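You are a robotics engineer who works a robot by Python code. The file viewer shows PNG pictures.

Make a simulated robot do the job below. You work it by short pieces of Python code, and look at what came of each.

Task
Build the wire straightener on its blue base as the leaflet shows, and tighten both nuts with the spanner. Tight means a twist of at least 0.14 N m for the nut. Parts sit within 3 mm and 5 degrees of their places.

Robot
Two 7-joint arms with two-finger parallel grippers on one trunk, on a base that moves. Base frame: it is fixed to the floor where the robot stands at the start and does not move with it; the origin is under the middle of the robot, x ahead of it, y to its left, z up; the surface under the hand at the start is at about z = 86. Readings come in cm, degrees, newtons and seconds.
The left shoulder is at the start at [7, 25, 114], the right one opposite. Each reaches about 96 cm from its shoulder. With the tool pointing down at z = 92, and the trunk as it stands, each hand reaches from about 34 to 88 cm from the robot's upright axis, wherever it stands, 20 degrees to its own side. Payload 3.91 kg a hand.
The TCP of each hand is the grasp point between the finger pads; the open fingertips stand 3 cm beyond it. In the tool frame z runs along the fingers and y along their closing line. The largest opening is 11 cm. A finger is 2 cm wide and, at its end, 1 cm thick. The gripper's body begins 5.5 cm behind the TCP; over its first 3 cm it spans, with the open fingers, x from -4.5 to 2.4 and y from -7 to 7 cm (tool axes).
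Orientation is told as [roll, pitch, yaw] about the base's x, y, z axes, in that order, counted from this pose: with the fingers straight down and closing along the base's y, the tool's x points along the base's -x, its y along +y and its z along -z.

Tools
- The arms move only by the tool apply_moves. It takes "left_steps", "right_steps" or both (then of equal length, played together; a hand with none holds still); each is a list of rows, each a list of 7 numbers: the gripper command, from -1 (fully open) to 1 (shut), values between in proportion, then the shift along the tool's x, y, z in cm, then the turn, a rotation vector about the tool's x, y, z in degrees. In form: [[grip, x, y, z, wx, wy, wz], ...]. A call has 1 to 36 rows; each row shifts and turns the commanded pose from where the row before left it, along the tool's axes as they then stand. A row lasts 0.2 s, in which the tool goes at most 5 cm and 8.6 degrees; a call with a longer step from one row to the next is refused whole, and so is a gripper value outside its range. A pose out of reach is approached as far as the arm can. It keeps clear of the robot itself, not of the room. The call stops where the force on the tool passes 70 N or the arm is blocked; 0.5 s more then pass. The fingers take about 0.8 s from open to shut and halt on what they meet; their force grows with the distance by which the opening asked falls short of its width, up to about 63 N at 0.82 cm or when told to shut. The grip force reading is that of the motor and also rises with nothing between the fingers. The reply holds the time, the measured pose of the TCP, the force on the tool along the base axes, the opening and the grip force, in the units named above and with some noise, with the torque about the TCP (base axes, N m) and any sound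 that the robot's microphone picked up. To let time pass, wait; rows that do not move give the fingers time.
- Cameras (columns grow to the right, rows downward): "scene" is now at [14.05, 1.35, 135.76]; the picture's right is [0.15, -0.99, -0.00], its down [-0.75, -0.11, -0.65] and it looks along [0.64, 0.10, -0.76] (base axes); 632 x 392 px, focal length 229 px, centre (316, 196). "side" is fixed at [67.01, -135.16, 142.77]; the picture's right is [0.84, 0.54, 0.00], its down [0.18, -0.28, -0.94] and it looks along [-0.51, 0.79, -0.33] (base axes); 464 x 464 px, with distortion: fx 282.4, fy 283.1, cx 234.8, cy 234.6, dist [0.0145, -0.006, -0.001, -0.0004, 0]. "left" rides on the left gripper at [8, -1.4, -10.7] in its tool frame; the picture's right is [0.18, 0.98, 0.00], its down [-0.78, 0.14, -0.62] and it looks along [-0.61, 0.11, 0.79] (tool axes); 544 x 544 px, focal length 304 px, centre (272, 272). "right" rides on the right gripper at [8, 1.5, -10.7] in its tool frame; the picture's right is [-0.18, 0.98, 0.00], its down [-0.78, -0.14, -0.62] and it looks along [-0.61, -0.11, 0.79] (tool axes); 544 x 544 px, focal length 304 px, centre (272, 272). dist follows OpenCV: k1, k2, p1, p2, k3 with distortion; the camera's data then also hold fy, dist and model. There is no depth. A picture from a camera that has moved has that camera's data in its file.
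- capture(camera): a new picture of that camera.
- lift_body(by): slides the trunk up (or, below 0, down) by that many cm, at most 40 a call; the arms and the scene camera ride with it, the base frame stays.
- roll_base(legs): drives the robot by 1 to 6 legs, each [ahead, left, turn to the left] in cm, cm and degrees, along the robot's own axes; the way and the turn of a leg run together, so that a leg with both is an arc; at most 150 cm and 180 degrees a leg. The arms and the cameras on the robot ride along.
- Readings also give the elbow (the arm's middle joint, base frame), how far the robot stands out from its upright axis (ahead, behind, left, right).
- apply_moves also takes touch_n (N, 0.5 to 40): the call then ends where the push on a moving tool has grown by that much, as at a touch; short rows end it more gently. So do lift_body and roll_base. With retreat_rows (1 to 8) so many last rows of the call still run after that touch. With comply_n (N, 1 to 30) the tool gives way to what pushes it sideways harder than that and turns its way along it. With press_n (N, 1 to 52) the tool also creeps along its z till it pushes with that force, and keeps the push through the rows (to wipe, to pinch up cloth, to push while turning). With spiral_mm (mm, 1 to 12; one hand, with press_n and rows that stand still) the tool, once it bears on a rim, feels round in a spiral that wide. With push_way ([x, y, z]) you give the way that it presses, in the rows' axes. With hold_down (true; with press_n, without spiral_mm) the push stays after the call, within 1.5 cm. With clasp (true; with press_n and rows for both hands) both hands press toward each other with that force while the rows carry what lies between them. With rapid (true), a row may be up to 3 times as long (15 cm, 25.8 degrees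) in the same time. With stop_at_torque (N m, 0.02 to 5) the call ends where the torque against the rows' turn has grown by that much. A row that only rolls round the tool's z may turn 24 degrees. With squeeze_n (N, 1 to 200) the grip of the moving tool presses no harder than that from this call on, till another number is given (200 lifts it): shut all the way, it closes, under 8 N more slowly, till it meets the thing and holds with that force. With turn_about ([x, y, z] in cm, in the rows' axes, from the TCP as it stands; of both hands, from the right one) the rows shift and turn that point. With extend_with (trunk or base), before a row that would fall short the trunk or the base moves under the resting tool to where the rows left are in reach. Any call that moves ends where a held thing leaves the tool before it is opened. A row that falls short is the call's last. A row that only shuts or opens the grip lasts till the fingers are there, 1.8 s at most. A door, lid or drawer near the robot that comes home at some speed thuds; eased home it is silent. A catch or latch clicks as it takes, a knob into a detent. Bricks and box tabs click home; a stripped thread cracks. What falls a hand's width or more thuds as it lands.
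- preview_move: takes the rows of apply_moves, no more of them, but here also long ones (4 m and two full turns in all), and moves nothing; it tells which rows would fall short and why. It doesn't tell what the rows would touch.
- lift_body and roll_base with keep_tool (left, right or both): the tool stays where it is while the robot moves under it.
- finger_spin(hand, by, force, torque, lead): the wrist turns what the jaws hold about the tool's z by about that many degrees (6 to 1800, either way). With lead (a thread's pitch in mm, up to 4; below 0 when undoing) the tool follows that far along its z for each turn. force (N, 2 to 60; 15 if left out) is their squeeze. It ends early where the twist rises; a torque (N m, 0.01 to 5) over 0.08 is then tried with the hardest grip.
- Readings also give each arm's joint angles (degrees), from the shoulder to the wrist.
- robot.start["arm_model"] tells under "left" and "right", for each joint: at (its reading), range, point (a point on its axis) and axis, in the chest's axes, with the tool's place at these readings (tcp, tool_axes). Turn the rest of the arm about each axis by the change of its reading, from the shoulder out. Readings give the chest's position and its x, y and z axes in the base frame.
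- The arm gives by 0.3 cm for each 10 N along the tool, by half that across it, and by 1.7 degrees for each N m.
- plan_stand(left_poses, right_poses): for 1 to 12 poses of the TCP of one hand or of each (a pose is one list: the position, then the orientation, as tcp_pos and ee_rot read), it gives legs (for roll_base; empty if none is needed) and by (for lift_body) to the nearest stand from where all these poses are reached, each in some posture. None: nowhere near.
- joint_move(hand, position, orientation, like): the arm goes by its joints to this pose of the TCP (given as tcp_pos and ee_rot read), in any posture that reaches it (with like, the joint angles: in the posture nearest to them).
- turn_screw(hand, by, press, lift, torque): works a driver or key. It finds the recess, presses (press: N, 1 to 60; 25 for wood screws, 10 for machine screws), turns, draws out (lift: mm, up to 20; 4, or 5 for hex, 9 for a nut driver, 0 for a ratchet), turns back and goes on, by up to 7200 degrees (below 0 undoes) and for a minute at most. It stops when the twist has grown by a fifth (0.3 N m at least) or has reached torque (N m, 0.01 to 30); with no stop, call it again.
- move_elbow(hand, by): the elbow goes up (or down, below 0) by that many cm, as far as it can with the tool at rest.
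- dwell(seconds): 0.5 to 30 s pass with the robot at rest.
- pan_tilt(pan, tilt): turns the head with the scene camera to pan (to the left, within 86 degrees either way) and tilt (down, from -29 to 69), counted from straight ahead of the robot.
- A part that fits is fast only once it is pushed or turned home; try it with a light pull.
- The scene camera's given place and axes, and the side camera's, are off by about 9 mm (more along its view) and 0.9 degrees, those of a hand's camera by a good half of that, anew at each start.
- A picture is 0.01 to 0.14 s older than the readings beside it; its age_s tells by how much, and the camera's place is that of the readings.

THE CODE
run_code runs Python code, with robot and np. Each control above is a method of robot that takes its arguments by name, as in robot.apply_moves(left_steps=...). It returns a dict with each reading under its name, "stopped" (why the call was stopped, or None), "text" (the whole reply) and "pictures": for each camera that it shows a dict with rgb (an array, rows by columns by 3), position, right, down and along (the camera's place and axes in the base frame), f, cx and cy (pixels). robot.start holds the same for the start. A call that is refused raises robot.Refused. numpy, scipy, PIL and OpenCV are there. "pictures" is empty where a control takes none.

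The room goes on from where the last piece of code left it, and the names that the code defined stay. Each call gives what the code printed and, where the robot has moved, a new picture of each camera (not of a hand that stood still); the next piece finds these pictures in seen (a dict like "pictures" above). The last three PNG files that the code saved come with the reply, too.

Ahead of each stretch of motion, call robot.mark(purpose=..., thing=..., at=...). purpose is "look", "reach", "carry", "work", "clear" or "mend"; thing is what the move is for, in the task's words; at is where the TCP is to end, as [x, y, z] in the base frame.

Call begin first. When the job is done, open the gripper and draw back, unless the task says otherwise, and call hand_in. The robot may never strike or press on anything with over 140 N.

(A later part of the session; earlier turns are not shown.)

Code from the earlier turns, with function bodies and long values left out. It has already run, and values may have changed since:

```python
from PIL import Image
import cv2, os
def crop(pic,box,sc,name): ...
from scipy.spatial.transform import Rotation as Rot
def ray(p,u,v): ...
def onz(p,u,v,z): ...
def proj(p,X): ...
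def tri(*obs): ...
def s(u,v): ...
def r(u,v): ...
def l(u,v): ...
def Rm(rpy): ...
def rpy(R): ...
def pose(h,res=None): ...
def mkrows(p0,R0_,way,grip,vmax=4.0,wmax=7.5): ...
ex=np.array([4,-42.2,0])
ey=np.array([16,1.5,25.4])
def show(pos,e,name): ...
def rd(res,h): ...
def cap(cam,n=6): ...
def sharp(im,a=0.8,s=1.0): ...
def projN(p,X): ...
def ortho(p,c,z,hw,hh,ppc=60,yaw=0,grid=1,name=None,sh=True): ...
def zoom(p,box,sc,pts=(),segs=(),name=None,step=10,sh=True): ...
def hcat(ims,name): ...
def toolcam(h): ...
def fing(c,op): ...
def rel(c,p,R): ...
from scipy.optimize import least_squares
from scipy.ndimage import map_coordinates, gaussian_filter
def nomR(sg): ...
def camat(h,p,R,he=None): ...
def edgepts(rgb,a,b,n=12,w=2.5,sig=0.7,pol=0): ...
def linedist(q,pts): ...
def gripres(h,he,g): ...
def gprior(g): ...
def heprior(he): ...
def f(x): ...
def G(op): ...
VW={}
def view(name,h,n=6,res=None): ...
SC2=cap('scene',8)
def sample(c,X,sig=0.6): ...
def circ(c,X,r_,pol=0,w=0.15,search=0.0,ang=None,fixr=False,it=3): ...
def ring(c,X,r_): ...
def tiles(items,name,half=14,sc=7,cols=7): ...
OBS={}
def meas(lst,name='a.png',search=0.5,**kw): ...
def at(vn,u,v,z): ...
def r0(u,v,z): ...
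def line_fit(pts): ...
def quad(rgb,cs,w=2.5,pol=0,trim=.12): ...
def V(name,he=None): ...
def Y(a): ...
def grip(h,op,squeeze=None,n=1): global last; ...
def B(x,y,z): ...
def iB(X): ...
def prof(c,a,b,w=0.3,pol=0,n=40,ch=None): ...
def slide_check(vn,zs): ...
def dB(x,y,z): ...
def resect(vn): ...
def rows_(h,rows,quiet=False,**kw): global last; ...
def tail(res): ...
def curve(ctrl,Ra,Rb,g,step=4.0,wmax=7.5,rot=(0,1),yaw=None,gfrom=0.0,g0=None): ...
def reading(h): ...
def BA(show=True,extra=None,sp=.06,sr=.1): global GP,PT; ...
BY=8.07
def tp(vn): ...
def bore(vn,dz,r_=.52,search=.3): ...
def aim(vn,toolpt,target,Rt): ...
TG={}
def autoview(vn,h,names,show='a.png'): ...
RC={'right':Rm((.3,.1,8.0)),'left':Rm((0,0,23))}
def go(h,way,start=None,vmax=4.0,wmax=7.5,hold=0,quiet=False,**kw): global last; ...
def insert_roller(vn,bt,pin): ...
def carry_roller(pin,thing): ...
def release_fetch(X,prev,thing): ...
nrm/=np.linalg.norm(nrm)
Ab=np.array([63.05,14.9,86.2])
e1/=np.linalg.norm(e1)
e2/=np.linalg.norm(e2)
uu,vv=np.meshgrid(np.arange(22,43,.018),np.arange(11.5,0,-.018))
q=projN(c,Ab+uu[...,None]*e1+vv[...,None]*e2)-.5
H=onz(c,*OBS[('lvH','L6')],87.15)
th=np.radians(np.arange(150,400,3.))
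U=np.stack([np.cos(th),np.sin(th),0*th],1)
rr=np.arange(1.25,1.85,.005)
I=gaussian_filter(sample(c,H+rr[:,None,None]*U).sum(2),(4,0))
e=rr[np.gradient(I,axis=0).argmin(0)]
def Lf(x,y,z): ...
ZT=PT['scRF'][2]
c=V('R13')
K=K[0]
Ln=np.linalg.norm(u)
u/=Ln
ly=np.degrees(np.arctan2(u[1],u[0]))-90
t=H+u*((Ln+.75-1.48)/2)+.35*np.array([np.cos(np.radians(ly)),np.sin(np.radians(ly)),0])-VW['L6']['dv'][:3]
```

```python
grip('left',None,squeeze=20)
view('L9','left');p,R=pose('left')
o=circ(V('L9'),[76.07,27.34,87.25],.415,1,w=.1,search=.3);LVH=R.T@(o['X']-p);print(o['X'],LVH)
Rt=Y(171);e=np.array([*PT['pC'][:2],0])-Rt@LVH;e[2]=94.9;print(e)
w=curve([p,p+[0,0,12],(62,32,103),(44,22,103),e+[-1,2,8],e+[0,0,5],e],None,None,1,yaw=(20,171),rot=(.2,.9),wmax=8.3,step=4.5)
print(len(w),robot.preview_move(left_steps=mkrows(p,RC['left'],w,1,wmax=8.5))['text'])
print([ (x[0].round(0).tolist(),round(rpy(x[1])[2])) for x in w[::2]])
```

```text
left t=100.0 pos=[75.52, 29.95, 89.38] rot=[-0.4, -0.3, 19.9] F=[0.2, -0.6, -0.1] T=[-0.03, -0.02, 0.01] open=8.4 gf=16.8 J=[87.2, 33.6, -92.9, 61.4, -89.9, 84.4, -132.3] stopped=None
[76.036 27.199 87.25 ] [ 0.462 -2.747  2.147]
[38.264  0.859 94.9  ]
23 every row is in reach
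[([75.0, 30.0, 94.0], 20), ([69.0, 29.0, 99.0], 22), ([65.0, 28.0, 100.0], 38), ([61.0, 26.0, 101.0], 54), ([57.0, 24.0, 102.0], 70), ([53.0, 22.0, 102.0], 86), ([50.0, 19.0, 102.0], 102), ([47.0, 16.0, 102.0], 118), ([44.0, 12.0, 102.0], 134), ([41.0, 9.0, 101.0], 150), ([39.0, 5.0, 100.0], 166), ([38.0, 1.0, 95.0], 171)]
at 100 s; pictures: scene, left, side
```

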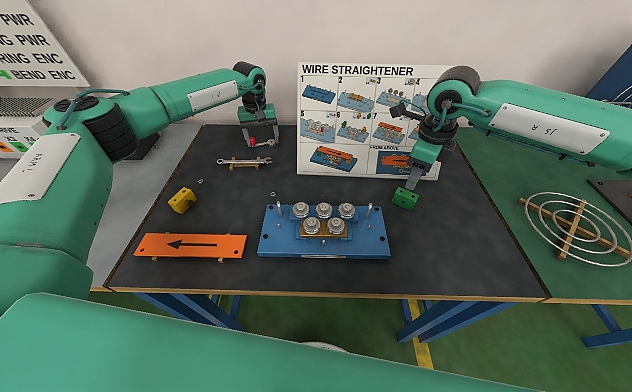

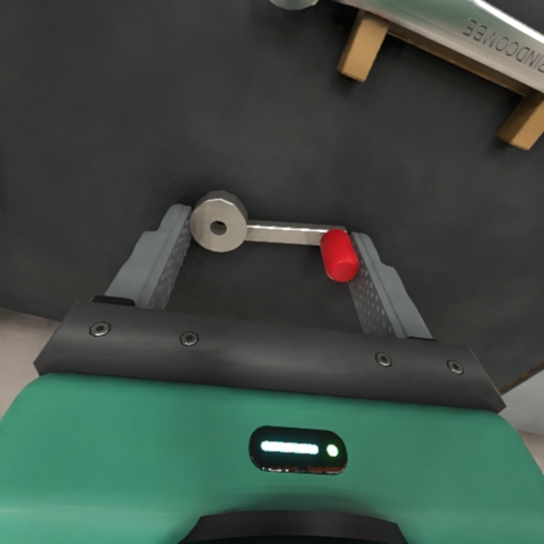

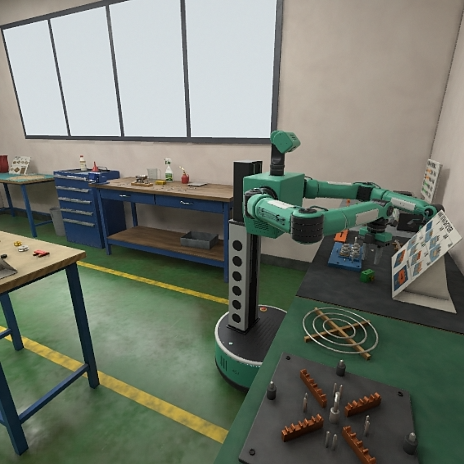

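```python
robot.mark(purpose='carry',thing='lever with red knob',at=[38.8,0.7,91.4])
go('left',w,wmax=8.5,hold=2)
autoview('L10','left',['pC','stL','stR','dwL','dwR','scLF','scRF'],show='b.png')
p,R=tp('L10');o=circ(V('L10'),p+R@LVH,.415,1,w=.1,search=.3);print(o['X'],o['r'],R.T@(o['X']-p),LVH,PT['pC'])
```

```text
left t=105.6 pos=[38.13, 0.99, 94.74] rot=[-0.1, 0.2, 171.1] F=[-0.1, 0.1, -0.7] T=[-0.01, 0.03, 0.05] open=8.4 gf=17.0 J=[99.0, 20.0, -98.8, 125.4, -86.9, 80.5, 95.5] stopped=None | err [-0.134  0.131 -0.16 ]
skip pC
L10 dv [ 0.155 -0.125  0.084 -0.116 -0.042 -0.02 ] rms px 0.04
[39.201  3.502 92.679] 0.3996454437101717 [ 0.487 -2.747  2.147] [ 0.462 -2.747  2.147] [39.15   3.5   89.685]
at 106 s; pictures: scene, left, side, b.png
```

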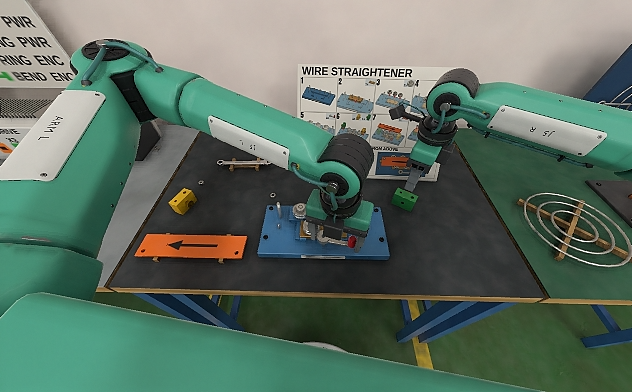

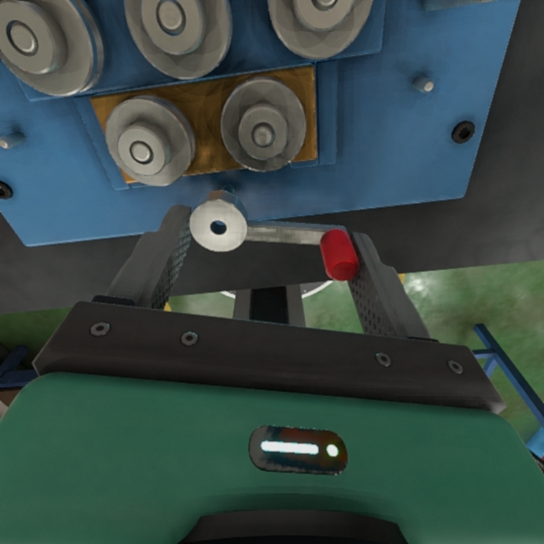

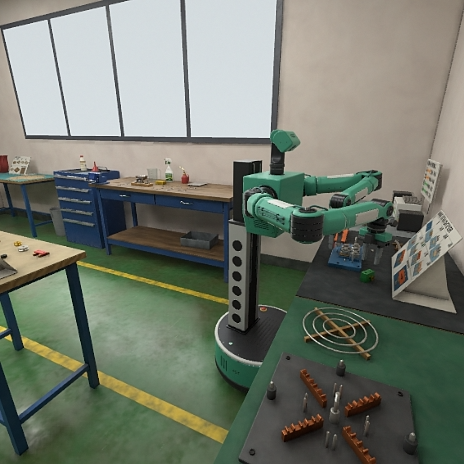

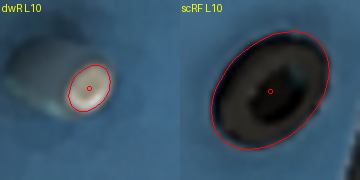

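```python
meas([('pM','L10',PT['pM'],.395,-1),('pL','L10',PT['pL'],.395,-1),('sL2','L10',PT['sL'],.395,-1),('sR2','L10',PT['sR'],.395,-1),('dwL','L10',PT['dwL'],.2,-1)],search=.12,w=.06)
OBS.pop(('lvH','L0'))
BA(show=False)
print(VW['L10']['dv'])
BO=np.array([*(PT['pL'][:2]+PT['pM'][:2]+PT['pR'][:2])/3,0]);ZT=PT['scRF'][2]
for k in ('pL','pM','pR','pC','stL','stR','dwL','dwR','grB','grS','lvH'): print(k,PT[k],iB(PT[k]))
for k in ('sL2','sR2'): print(k,iB(onz(V('L10'),*OBS[(k,'L10')],PT['pM'][2])))
p,R=tp('L10');o=circ(V('L10'),p+R@LVH,.41,1,w=.1,search=.3);print(o['X'],o['r'],R.T@(o['X']-p),PT['pC'])
zoom(V('L10'),(175,165,375,295),6,name='b.png',segs=[ring(V('L10'),PT['pC']*[1,1,0]+[0,0,ZT],.4),ring(V('L10'),PT['pC'],.3)])
```

```text
pM L10 [47.315  4.657 91.806] 0.391 0.005 48
pL L10 [46.527 10.223 91.785] 0.397 0.004 48
sL2 L10 [42.509  6.842 91.793] 0.386 0.004 48
sR2 L10 [43.322  1.316 91.769] 0.386 0.004 48
dwL L10 [42.056 14.866 89.315] 0.198 0.008 41
HE [ 0.4   -0.176 -0.535 -0.649  0.358 -0.044] [ 0.321 -0.191  0.521 -0.315 -0.06   0.157] 
sd [0.038 0.02  0.119 0.059 0.094 0.067 0.037 0.016 0.117 0.052 0.074 0.066] 
GP [ 2.356 -6.412  2.506  4.574  0.966  3.003  5.57 ] 63.161387423905786
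[ 0.074 -0.105  0.044 -0.173 -0.04  -0.034]
pL [46.487 10.213 91.82 ] [-0.004  5.6   91.82 ]
pM [47.271  4.666 91.834] [-0.005 -0.002 91.834]
pR [48.071 -0.873 91.811] [ 0.009 -5.598 91.811]
pC [39.111  3.507 89.727] [-8.247 -0.004 89.727]
stL [45.23  15.267 93.709] [-0.539 10.78  93.709]
stR [48.263 -6.088 93.687] [ -0.533 -10.788  93.687]
dwL [42.039 14.821 89.363] [-3.761 10.787 89.363]
dwR [45.077 -6.542 89.366] [ -3.752 -10.791  89.366]
grB [ 55.596 -17.508  89.931] [  5.124 -23.125  89.931]
grS [ 56.908 -14.592  89.931] [  6.833 -20.422  89.931]
lvH [76.02  27.315 87.319] [31.637 18.387 87.319]
sL2 [-4.445  2.821 91.834]
sR2 [-4.414 -2.749 91.834]
[39.132  3.524 92.636] 0.40047439289242126 [ 0.497 -2.753  2.147] [39.111  3.507 89.727]
at 106 s; pictures: a.png, b.png
```

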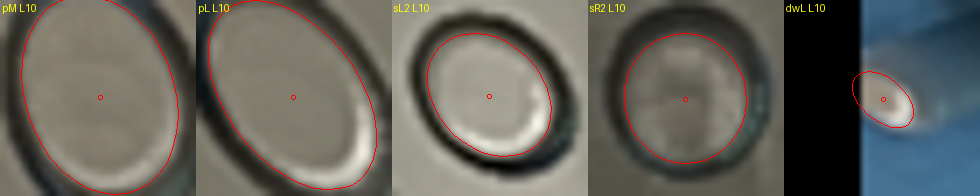

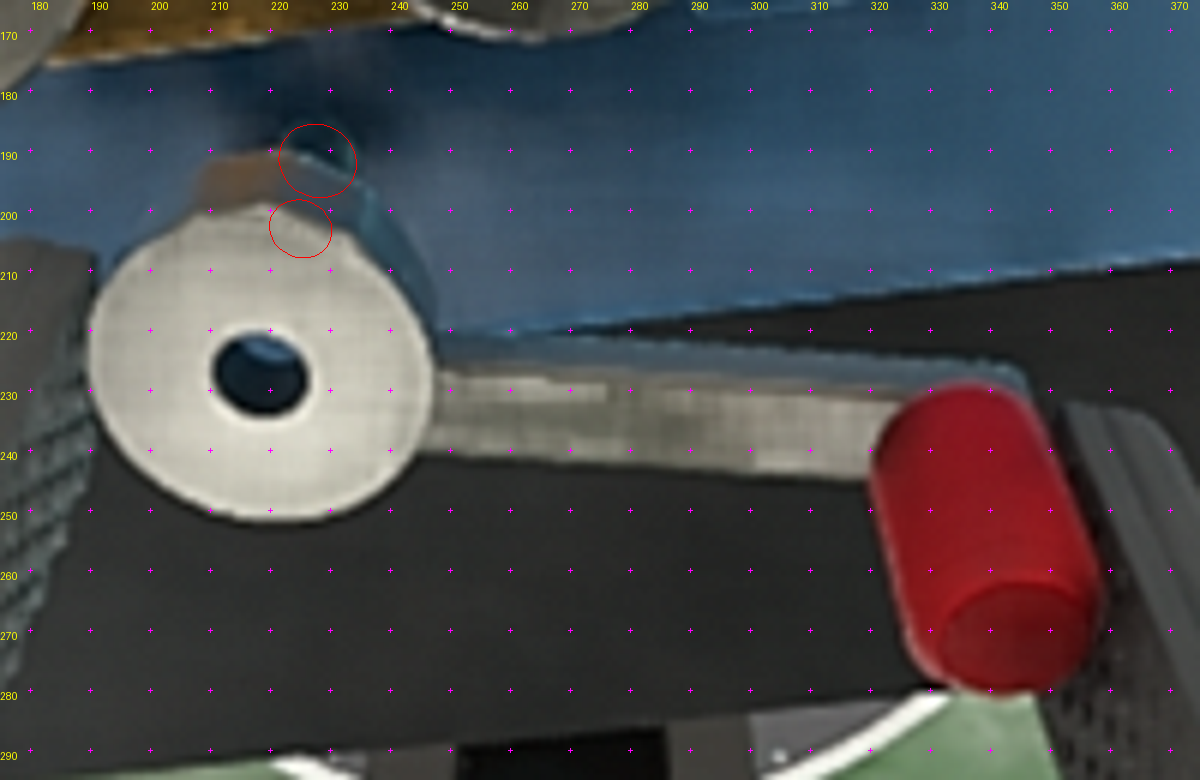

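```python
p,R=pose('left');t=p+[-.04,-.02,0]
res=go('left',[(t+[0,0,-1.3],None,None,.5),(t+[0,0,-2.6],None,None,.25),(t+[0,0,-3.75],None,None,.35)],touch_n=8)
```

```text
left t=109.0 pos=[38.2, 0.88, 91.51] rot=[-0.1, 0.3, 171.1] F=[0.7, -1.6, 0.4] T=[0.0, -0.03, -0.03] open=8.4 gf=16.9 J=[95.9, 19.6, -101.7, 125.0, -91.5, 78.9, 96.0] stopped=stopped in row 13 (left hand): the force on the tool changed by as much as was asked; the commanded pose now lies on the row's line, as far along as the tool got | err [ 0.11 -0.09  0.52]
at 109 s; pictures: scene, left, side
```

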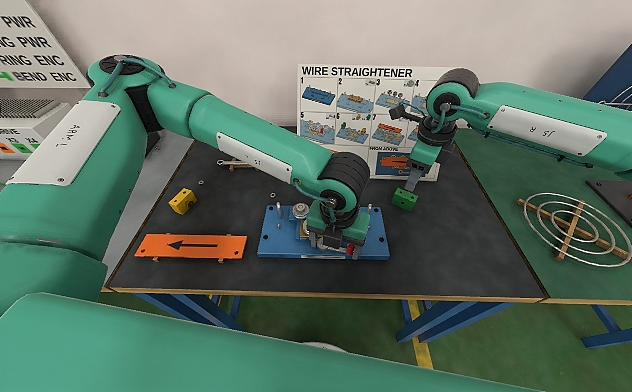

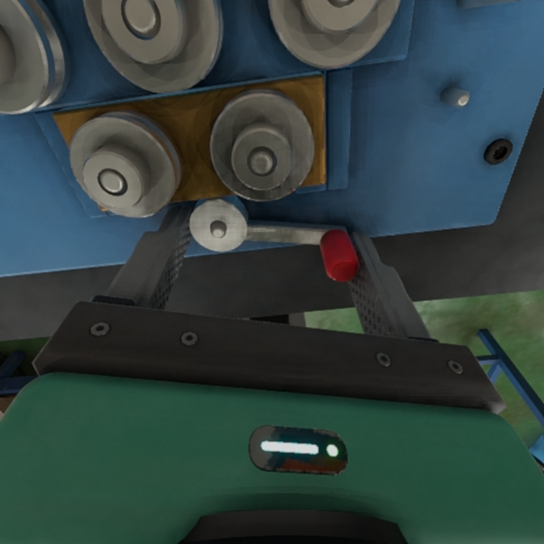

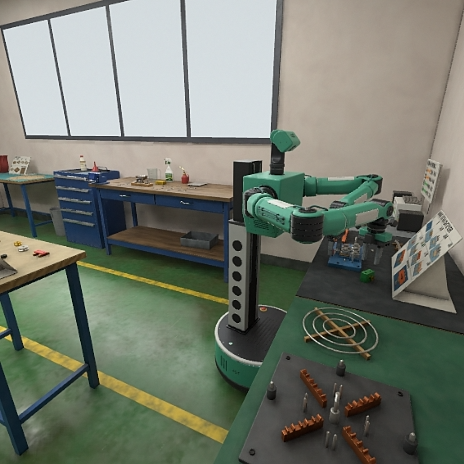

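```python
autoview('L11','left',['pM','dwR','scRF'],show=None)
c=V('L11');ZT=PT['scRF'][2]
ortho(c,B(-8.2,-2.5,0),ZT+.8,6,3.5,100,yaw=BY,name='a.png')
def armangle(c,a0,z):
    a=np.radians(a0)
    f=lambda x,y:np.array([PT['pC'][0]+x*np.cos(a)-y*np.sin(a),PT['pC'][1]+x*np.sin(a)+y*np.cos(a),z])
    e=prof(c,f(-.9,-4.9),f(-.9,-1.9),w=.35,ch=(-1,-.3,1));print(e);return a0+np.degrees(np.arctan2(e[1]-e[0],1.5))
aa=armangle(c,BY-12,ZT+.8);print('arm yaw',aa,'need',BY-aa)
```

```text
L11 dv [ 0.135  0.019  0.018  0.027  0.027 -0.141] rms px 0.07
[-0.17  -0.135 -0.155]
arm yaw -2.593341021670885 need 10.663341021670885
at 109 s; pictures: a.png
```

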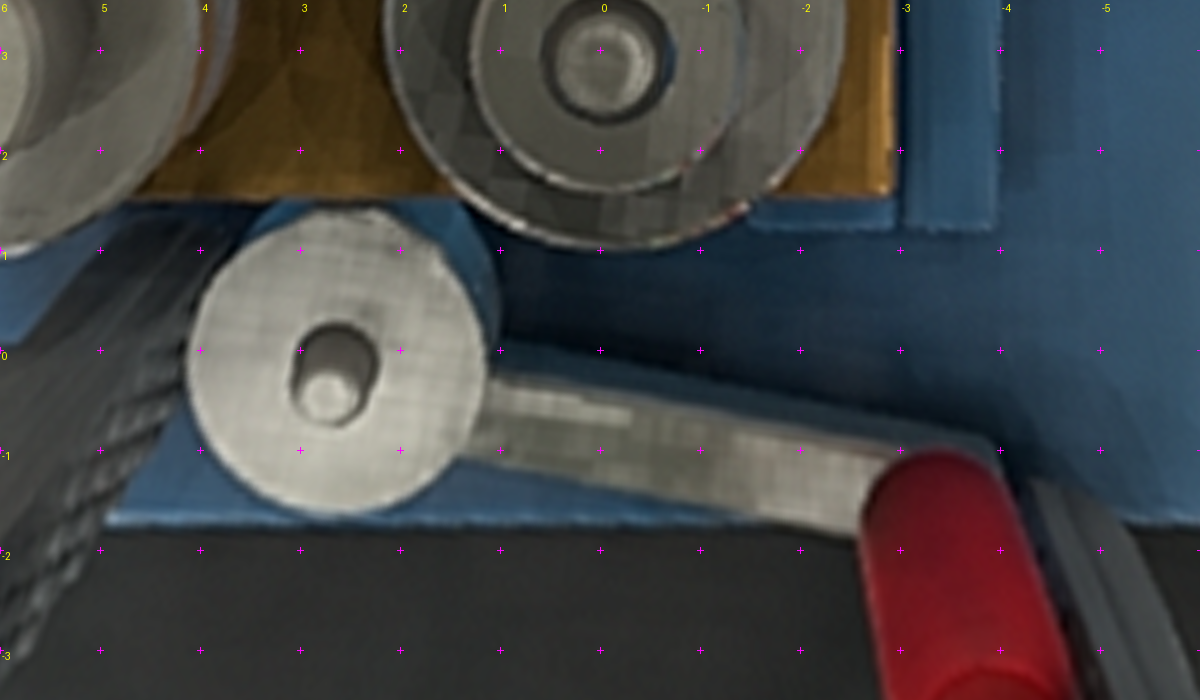

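```python
robot.mark(purpose='work',thing='lever with red knob',at=[38.75,0.75,91.5])
res=rows_('left',[[1,0,0,0,0,0,-11.4/5]]*5+[[1,0,0,0,0,0,0]]*2,turn_about=[.49,-2.75,0])
RC['left']=Rot.from_euler('z',11.4,degrees=True).as_matrix()@RC['left']
autoview('L12','left',['pM','dwR','scRF','dwL'],show=None)
c=V('L12');ortho(c,B(-8.2,-2.5,0),ZT+.8,6,3.5,100,yaw=BY,name='a.png')
```

```text
left t=110.5 pos=[38.85, 0.88, 91.45] rot=[0.2, 0.2, -177.3] F=[3.0, -2.2, -1.1] T=[-0.04, -0.02, -0.07] open=8.4 gf=17.1 J=[95.6, 19.7, -101.4, 124.2, -91.5, 79.1, 106.8] stopped=None
skip scRF
L12 dv [ 0.026 -0.09   0.053 -0.037 -0.025 -0.02 ] rms px 0.01
at 111 s; pictures: scene, left, side, a.png
```

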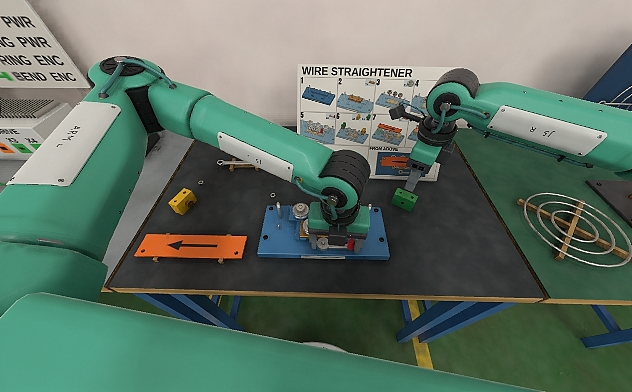

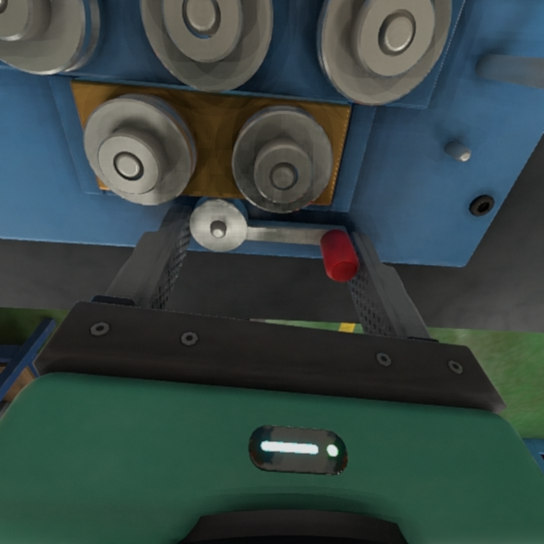

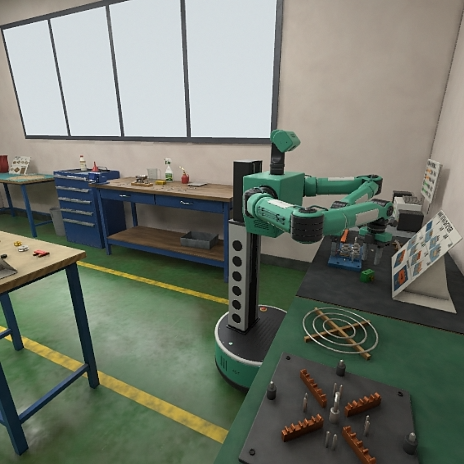

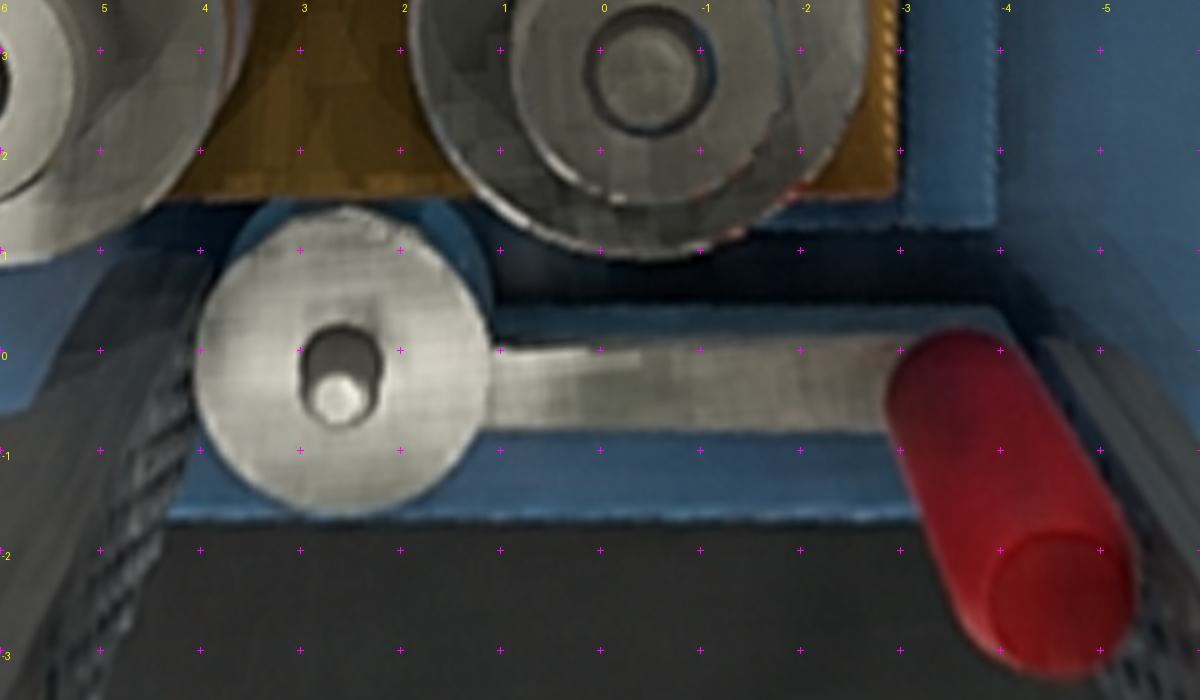

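```python
ZY=PT['grB'][2];ZTAB=ZT-2.0
YB=onz(V('L1'),*OBS[('yelB','L1')],ZY);YS=onz(V('L1'),*OBS[('yelS','L1')],ZY);d=YB-YS;yyaw=np.degrees(np.arctan2(d[1],d[0]));yc=(YB+YS)/2;print(YB,YS,yyaw,np.linalg.norm(d),PT['yelB'])
# scene camera resection on SC2 (base clear)
sc=dict(SC2);known={k:PT[k] for k in ('scRF','scRB','scLF','grB','grS','nutB','yelB')};known['scLB']=B(2.13,13.7,ZT);known['yelS']=YS
for k in ('ro3','ro5'): known[k]=PT[k]
ob={};T=[]
for k,X in known.items():
    o=circ(sc,X,.55 if k[:2] in('sc','ro') else .4,1,search=.9,w=.2,fixr=True,it=1)
    if o is not None: ob[k]=o['uv'];T.append((k,sc,o['uv'],[ring(sc,o['X'],o['r'])]));print(k,o['X']-X)
tiles(T,'a.png',half=8,sc=10)
zoom(SC2,(125,225,260,270),10,name='b.png')
```

```text
[47.53  42.204 89.931] [44.413 42.918 89.931] -12.903638284726254 3.197231290672811 [47.528 42.198 89.937]
scRF [ 0.727 -0.234  0.   ]
scRB [ 0.808 -0.339  0.   ]
scLF [1.006 0.057 0.   ]
grB [ 0.755 -0.51   0.   ]
grS [ 0.803 -0.54   0.   ]
nutB [0.474 0.659 0.   ]
yelB [-0.81  -0.951  0.   ]
scLB [ 1.068 -0.088  0.   ]
yelS [-0.751  0.014  0.   ]
ro3 [ 0.562 -0.368  0.   ]
ro5 [ 0.369 -0.399  0.   ]
at 111 s; pictures: a.png, b.png
```

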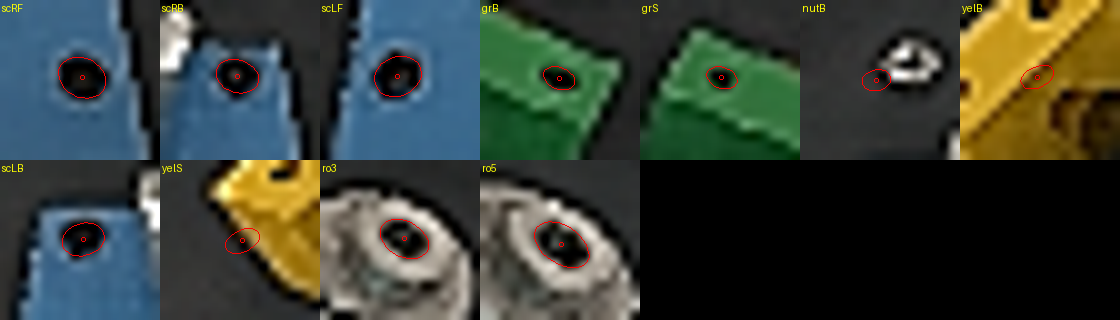

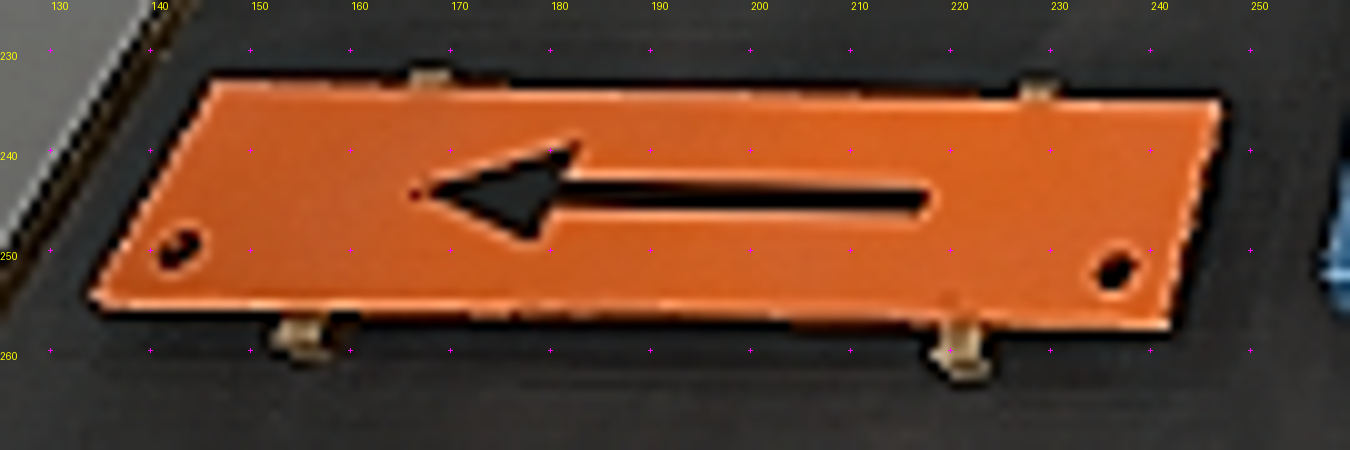

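```python
for k in ('nutB','yelB','yelS'): ob.pop(k)
for k in ('nutB','yelB','yelS'):
    o=circ(sc,known[k]+[1.25,0.15,0],.4,1,search=.4,w=.2,fixr=True,it=1);ob[k]=o['uv'];print(k,o['X']-known[k])
def corr(c,x):
    Q=Rot.from_rotvec(np.radians(x[3:6])).as_matrix();d=dict(c);d['position']=c['position']+x[:3]
    for k in ('right','down','along'): d[k]=Q@c[k]
    return d
o=least_squares(lambda x:np.r_[(projN(corr(sc,x),[known[k] for k in ob])-list(ob.values())).ravel()/.3,x[:3]/.8,x[3:]/.8],np.zeros(6),loss='soft_l1');SCX=o.x;print(SCX,o.fun.round(1))
scc=corr(sc,SCX)
for z in (87.5,88,88.5):
    a=onz(scc,142.9,249.8,z);b=onz(scc,236.5,252.2,z);print(z,a,b,np.linalg.norm(a-b),np.degrees(np.arctan2(-(a-b)[0],(a-b)[1])))
print('L4/R4 cover hole');
zoom(V('L3'),(484,120,544,220),8,name='a.png')
```

```text
nutB [ 1.352 -0.027  0.   ]
yelB [1.52  0.149 0.   ]
yelS [1.527 0.183 0.   ]
[-0.286 -0.351 -0.192  0.039  0.388  0.868] [-0.2  0.5  0.1 -0.1  0.2 -0.5  0.1 -0.  -0.4 -0.2 -0.1 -1.   0.3  0.1 -0.2  0.1  0.7  0.8 -0.1  0.  -0.4  0.4 -0.4 -0.4 -0.2  0.   0.5  1.1]
87.5 [31.303 44.372 87.5  ] [34.266 22.892 87.5  ] 21.683254359221795 7.854792917706721
88 [31.119 43.92  88.   ] [34.052 22.664 88.   ] 21.457658108129536 7.854792917706725
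88.5 [30.936 43.469 88.5  ] [33.838 22.436 88.5  ] 21.232061857037277 7.854792917706709
L4/R4 cover hole
at 111 s; pictures: a.png
```

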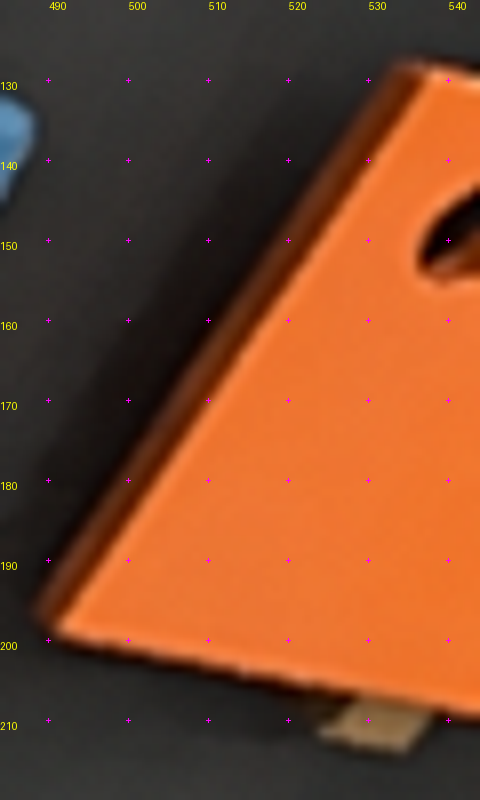

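```python
def legs(h,seq,y0):
    p=pose(h)[0];R=RC[h];rows=[];ya=y0
    for q,yb in seq:
        n=max(1,int(np.ceil(abs(yb-ya)/45)));q=np.array(q,float)
        for i in range(n):
            d=(q-p)/(n-i);rows.append([1.,*(R.T@d),0,0,-(yb-ya)/n]);p=p+d;R=Rot.from_euler('z',(yb-ya)/n,degrees=True).as_matrix()@R
        ya=yb
    return [[float(x) for x in r_] for r_ in rows]
pre=[((38.8,.9,100),182.6),((46,42.5,98),167),((46,42.5,92),167),((46,42.5,102),167),((46.7,-6.5,102),188),((46.7,-6.5,94),188),((46.7,-6.5,100),188)]
for seq in ([((34.3,33.7,98),278),((34.3,33.7,90.3),278),((34.3,33.7,100),278),((45.2,4.4,100),98),((45.2,4.4,94.7),98)],[((34.3,33.7,98),98),((34.3,33.7,90.3),98),((34.3,33.7,100),98),((45.2,4.4,100),-82),((45.2,4.4,94.7),-82)]):
    rws=legs('left',pre+seq,182.6);print(len(rws),robot.preview_move(left_steps=rws)['text'])
```

```text
16 every row is in reach
16 every row is in reach
at 111 s; pictures: scene, side
```

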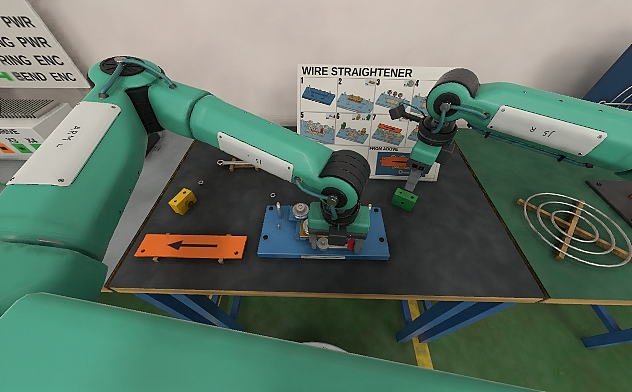

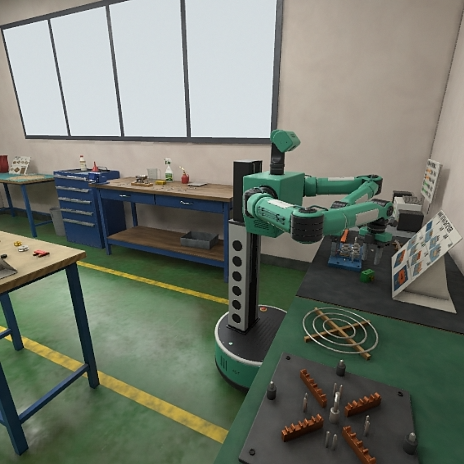

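```python
p,R=pose('left')
robot.mark(purpose='clear',thing='lever with red knob',at=(p+[0,0,5]).round(1).tolist())
go('left',[(p,None,G(9.5)),(p,None,G(9.5)),(p+[0,0,1.5],None,None,1.5),(p+[0,0,5],None,None,3.5)],quiet=True)
p=TG['left'][0];e=np.array([yc[0],yc[1],97.3])
robot.mark(purpose='reach',thing='yellow guide block',at=e.round(1).tolist())
go('left',curve([p,p+[0,2,6],e+[-2,-6,7],e],None,None,G(4.3),yaw=(182.5,180+yyaw),gfrom=.15,g0=G(9.5)),start='tg',hold=2)
view('L13','left')
gd=PT['grB']-PT['grS'];gyaw=np.degrees(np.arctan2(gd[1],gd[0]));gc=(PT['grB']+PT['grS'])/2
t=gc-VW['R14']['dv'][:3];t[2]=ZY-1.0+3;print(gyaw,t)
robot.mark(purpose='reach',thing='green guide block',at=t.round(1).tolist())
go('right',[(t+[0,0,1.5],Y(gyaw-.2),None,2.5),(t,None,None,.8)],hold=1)
view('R15','right')
```

```text
left t=115.3 pos=[45.6, 42.69, 97.11] rot=[0.1, 0.5, 167.0] F=[0.0, 0.7, -1.3] T=[0.0, 0.0, -0.01] open=4.97 gf=0.1 J=[98.7, 81.2, -96.1, 120.0, -87.9, 91.0, 25.8] stopped=None | err [-0.372  0.129 -0.19 ]
-114.23269704094159 [ 56.274 -16.057  91.931]
right t=117.5 pos=[56.33, -15.96, 92.03] rot=[0.1, 0.0, -114.3] F=[-0.3, 0.0, 1.5] T=[-0.02, -0.01, 0.05] open=4.22 gf=0.1 J=[87.8, 39.8, -91.7, 105.5, -92.5, 87.4, 0.1] stopped=None | err [0.056 0.097 0.099]
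at 118 s; pictures: scene, right, left, side
```

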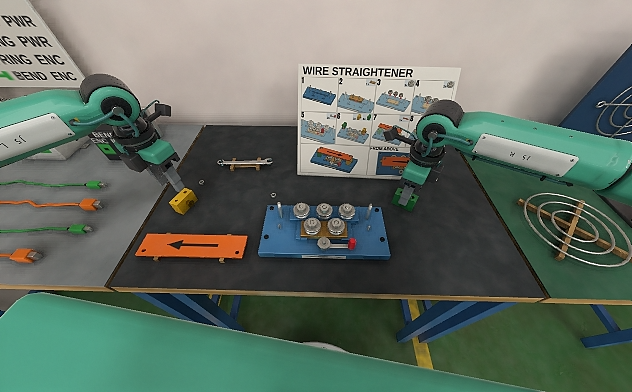

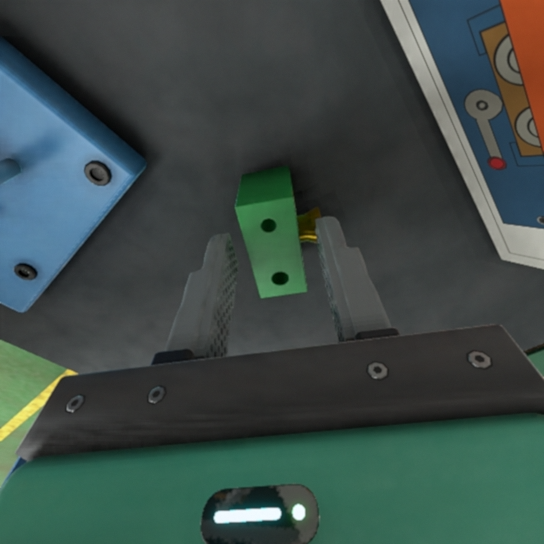

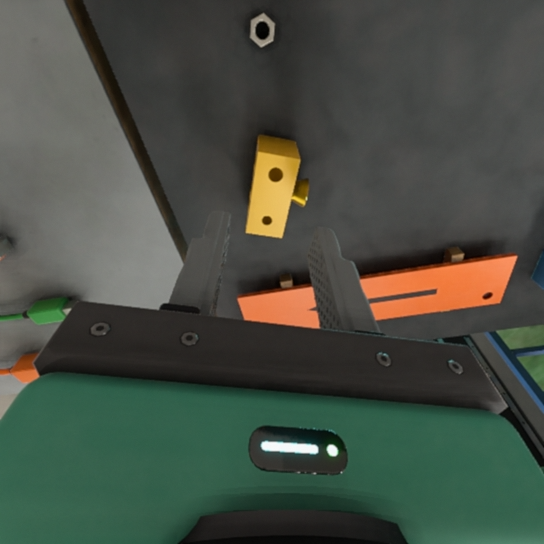

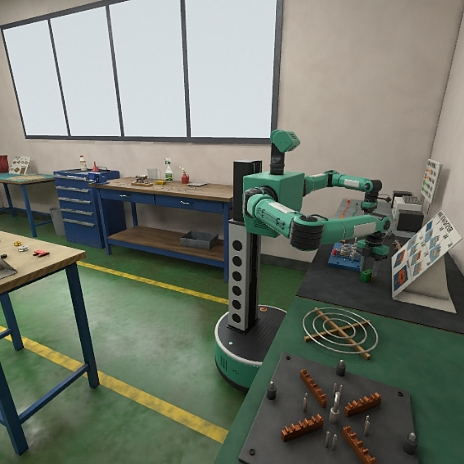

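```python
meas([('grB','R15',PT['grB'],.43,1),('grS','R15',PT['grS'],.33,1),('scRB','R15',PT['scRB'],.6,1),('scRF','R15',PT['scRF'],.6,1)],search=.25,w=.1,name='c.png')
p15,R15=resect('R15')
grip('right',None,squeeze=30)
p,R=pose('right');DZG=p15[2]+(p[2]-VW['R15']['p'][2])-ZY;print(DZG)
GL=(PT['stL']+PT['dwL'])/2;e=np.array([GL[0],GL[1],101.2])
robot.mark(purpose='carry',thing='green guide block',at=[round(GL[0],1),round(GL[1],1),94.0])
w=curve([p,p+[0,0,14],p+[-3,4,14],e+[2,-6,4],e+[0,0,3],e],None,None,1,yaw=(gyaw-.2,BY-.1),rot=(.12,.9),wmax=8.3)
print([ (x[0].round(0).tolist(),round(rpy(x[1])[2])) for x in w[::2]])
go('right',w,wmax=8.5,hold=2)
autoview('R16','right',['pM','pL','pR','pC','stR','dwR','dwL','scLF','scRF','nutB'],show='b.png')
```

```text
grB R15 [ 55.599 -17.478  89.931] 0.44 0.006 48
grS R15 [ 56.914 -14.558  89.931] 0.347 0.004 48
scRB R15 [51.341 -8.526 88.093] 0.617 0.014 48
scRF R15 [42.907 -9.756 88.094] 0.615 0.029 48
R15 dv [-0.009 -0.058 -0.038  0.067  0.33  -0.074] rms px 0.11
right t=119.3 pos=[56.29, -16.19, 92.09] rot=[-0.2, 0.1, -113.9] F=[-0.1, 0.4, 0.1] T=[-0.04, -0.03, 0.01] open=2.53 gf=30.5 J=[87.7, 39.9, -91.5, 105.5, -92.3, 87.4, -0.4] stopped=None
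2.1210163043759422
[([56.0, -16.0, 96.0], -114), ([55.0, -15.0, 100.0], -101), ([54.0, -12.0, 103.0], -86), ([52.0, -8.0, 104.0], -70), ([51.0, -4.0, 105.0], -54), ([49.0, 0.0, 105.0], -38), ([48.0, 4.0, 105.0], -23), ([46.0, 8.0, 104.0], -7), ([45.0, 12.0, 103.0], 8)]
right t=123.5 pos=[43.53, 14.8, 101.35] rot=[0.3, 0.0, 8.1] F=[-1.0, 0.8, -1.2] T=[0.01, 0.02, 0.01] open=2.53 gf=30.3 J=[93.7, -1.2, -84.0, 97.1, -85.9, 95.1, -89.4] stopped=None | err [-0.104 -0.244  0.15 ]
R16 dv [0.151 0.044 0.059 0.05  0.095 0.171] rms px 0.72
at 124 s; pictures: scene, right, side, c.png, b.png
```

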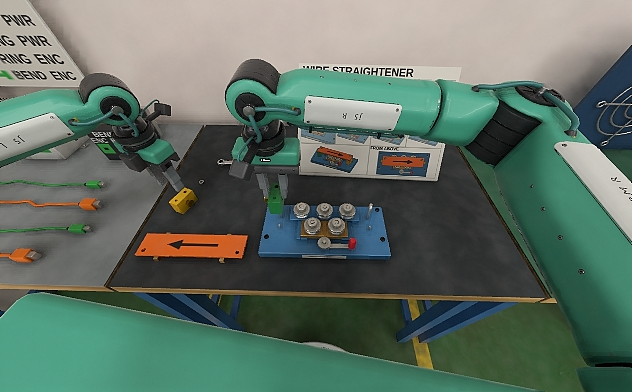

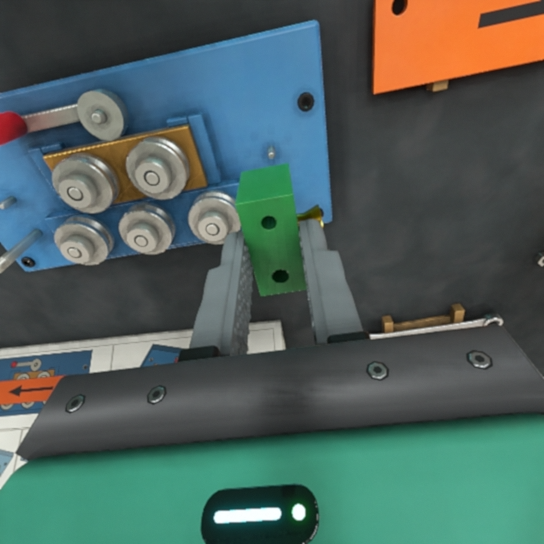

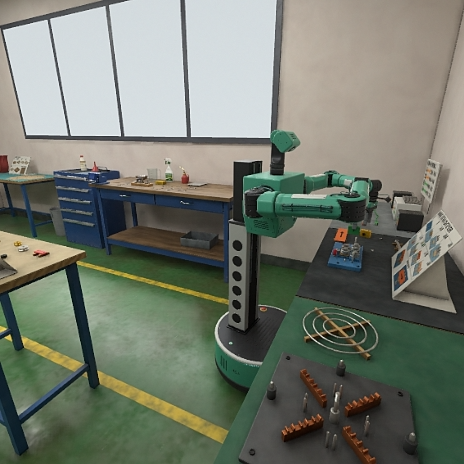

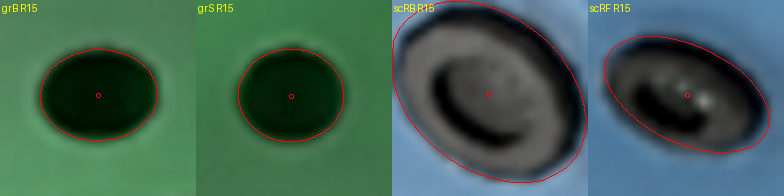

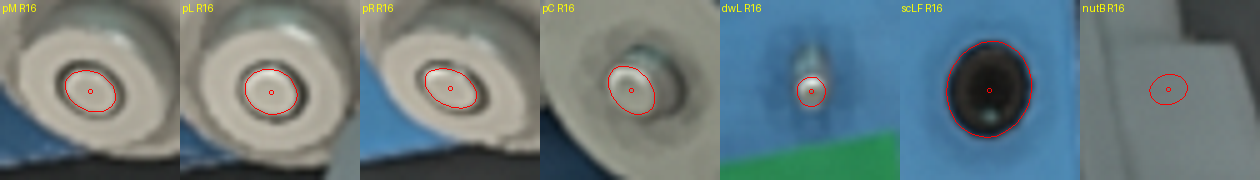

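```python
OBS.pop(('nutB','R16'));p,R=resect('R16');c=V('R16')
hb=circ(c,p+R@[-1.6,0,DZG],.44,1,w=.1,search=.3);hs=circ(c,p+R@[1.6,0,DZG],.345,1,w=.1,search=.3)
print(hb['X'],hb['r'],hs['X'],hs['r'],np.linalg.norm(hb['X']-hs['X']));print(iB(hb['X']),iB(hs['X']));print('stud',iB(PT['stL']),'dowel',iB(PT['dwL']))
def blockbox(c,hb,hs,Hh=3.87):
    m=(hb+hs)/2;ux=(hb-hs)/np.linalg.norm(hb-hs);uy=np.array([-ux[1],ux[0],0]);f=lambda a,b,z:m+a*ux+b*uy+[0,0,z]
    top=[f(2.8,1.3,0),f(2.8,-1.3,0),f(-2.8,-1.3,0),f(-2.8,1.3,0),f(2.8,1.3,0)]
    sg=-1 if (c['position']-m)@ux<0 else 1
    fr=[f(2.8*sg,1.3,0),f(2.8*sg,1.3,-Hh),f(2.8*sg,-1.3,-Hh),f(2.8*sg,-1.3,0)]
    return [projN(c,top),projN(c,fr)]
c15=V('R15')
hcat([zoom(c,(225,140,335,305),6,segs=blockbox(c,hb['X'],hs['X'])),zoom(c15,(225,140,335,305),6,segs=blockbox(c15,PT['grB'],PT['grS']))],'a.png')
```

```text
R16 dv [ 0.139  0.05   0.048  0.004 -0.024  0.105] rms px 0.13
[45.212 15.077 99.278] 0.4315865799002224 [42.033 14.614 99.276] 0.3441541184886701 3.2122596785770656
[-0.583 10.595 99.278] [-3.795 10.583 99.276]
stud [-0.539 10.78  93.709] dowel [-3.761 10.787 89.363]
at 124 s; pictures: a.png
```

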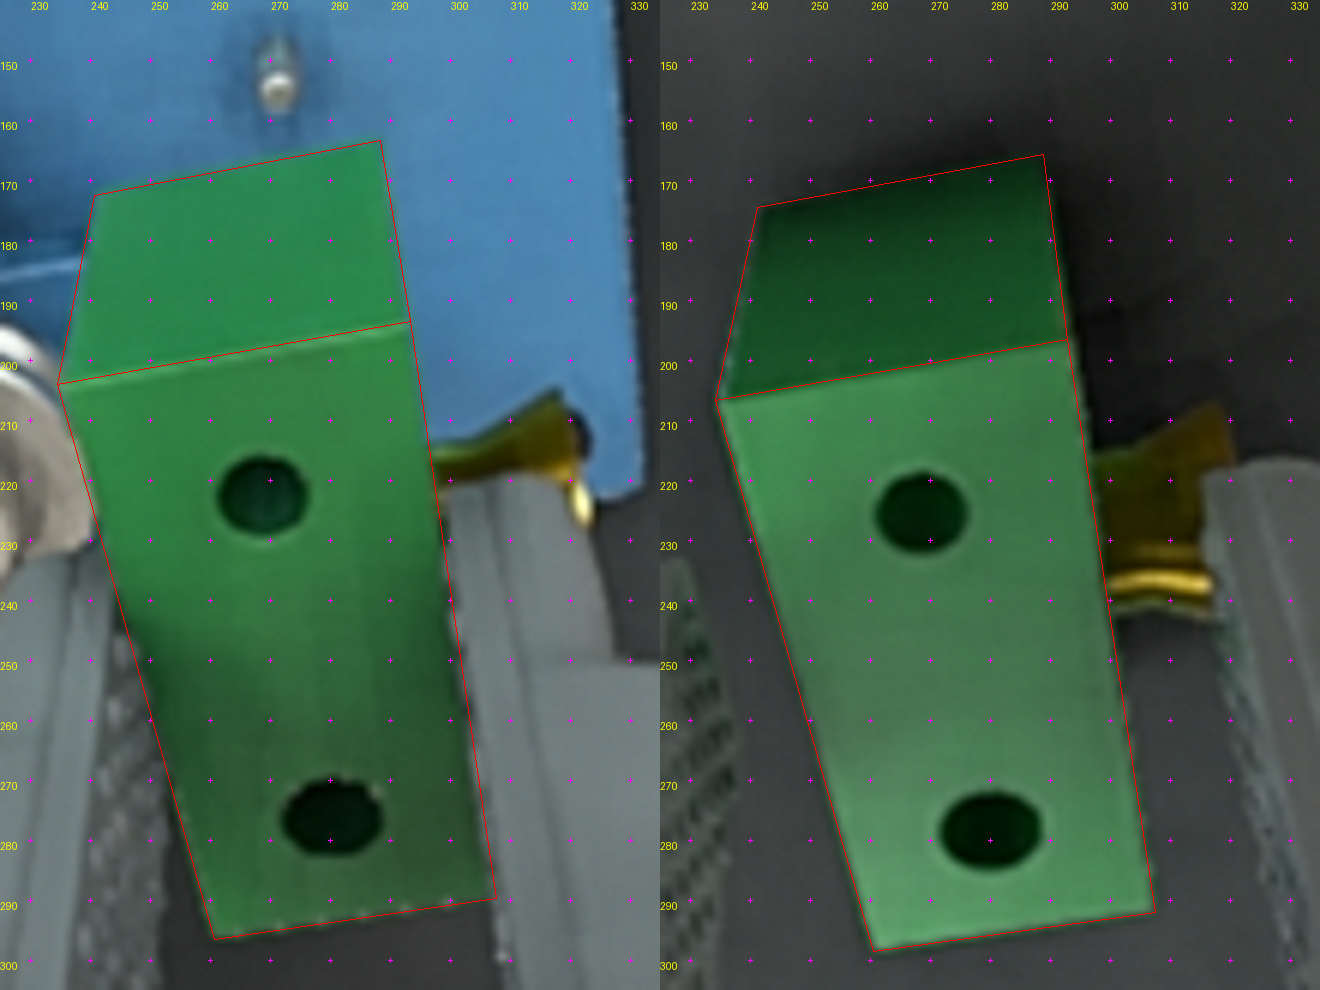

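```python
p=pose('right')[0];t=p+dB(.05,.18,0);Rt=Rot.from_euler('xyz',[-.25,0,-.25],degrees=True).as_matrix()@RC['right']
res=go('right',[(t+[0,0,-1.0],Rt,None,.5),(t+[0,0,-1.4],None,None,.4),(t+[0,0,-2.2],None,None,.27),(t+[0,0,-5.7],None,None,.5),(t+[0,0,-6.5],None,None,.3),(t+[0,0,-7.65],None,None,.4)],touch_n=11)
```

```text
right t=128.3 pos=[43.58, 15.05, 93.94] rot=[-0.4, -0.2, 8.1] F=[2.3, -2.7, 0.2] T=[0.02, -0.05, -0.05] open=2.53 gf=30.9 J=[88.6, -1.7, -90.0, 97.2, -91.8, 90.6, -89.1] stopped=stopped in row 20 (right hand): the force on the tool changed by as much as was asked; the commanded pose now lies on the row's line, as far along as the tool got | err [0.026 0.065 0.24 ]
at 128 s; pictures: scene, right, side
```

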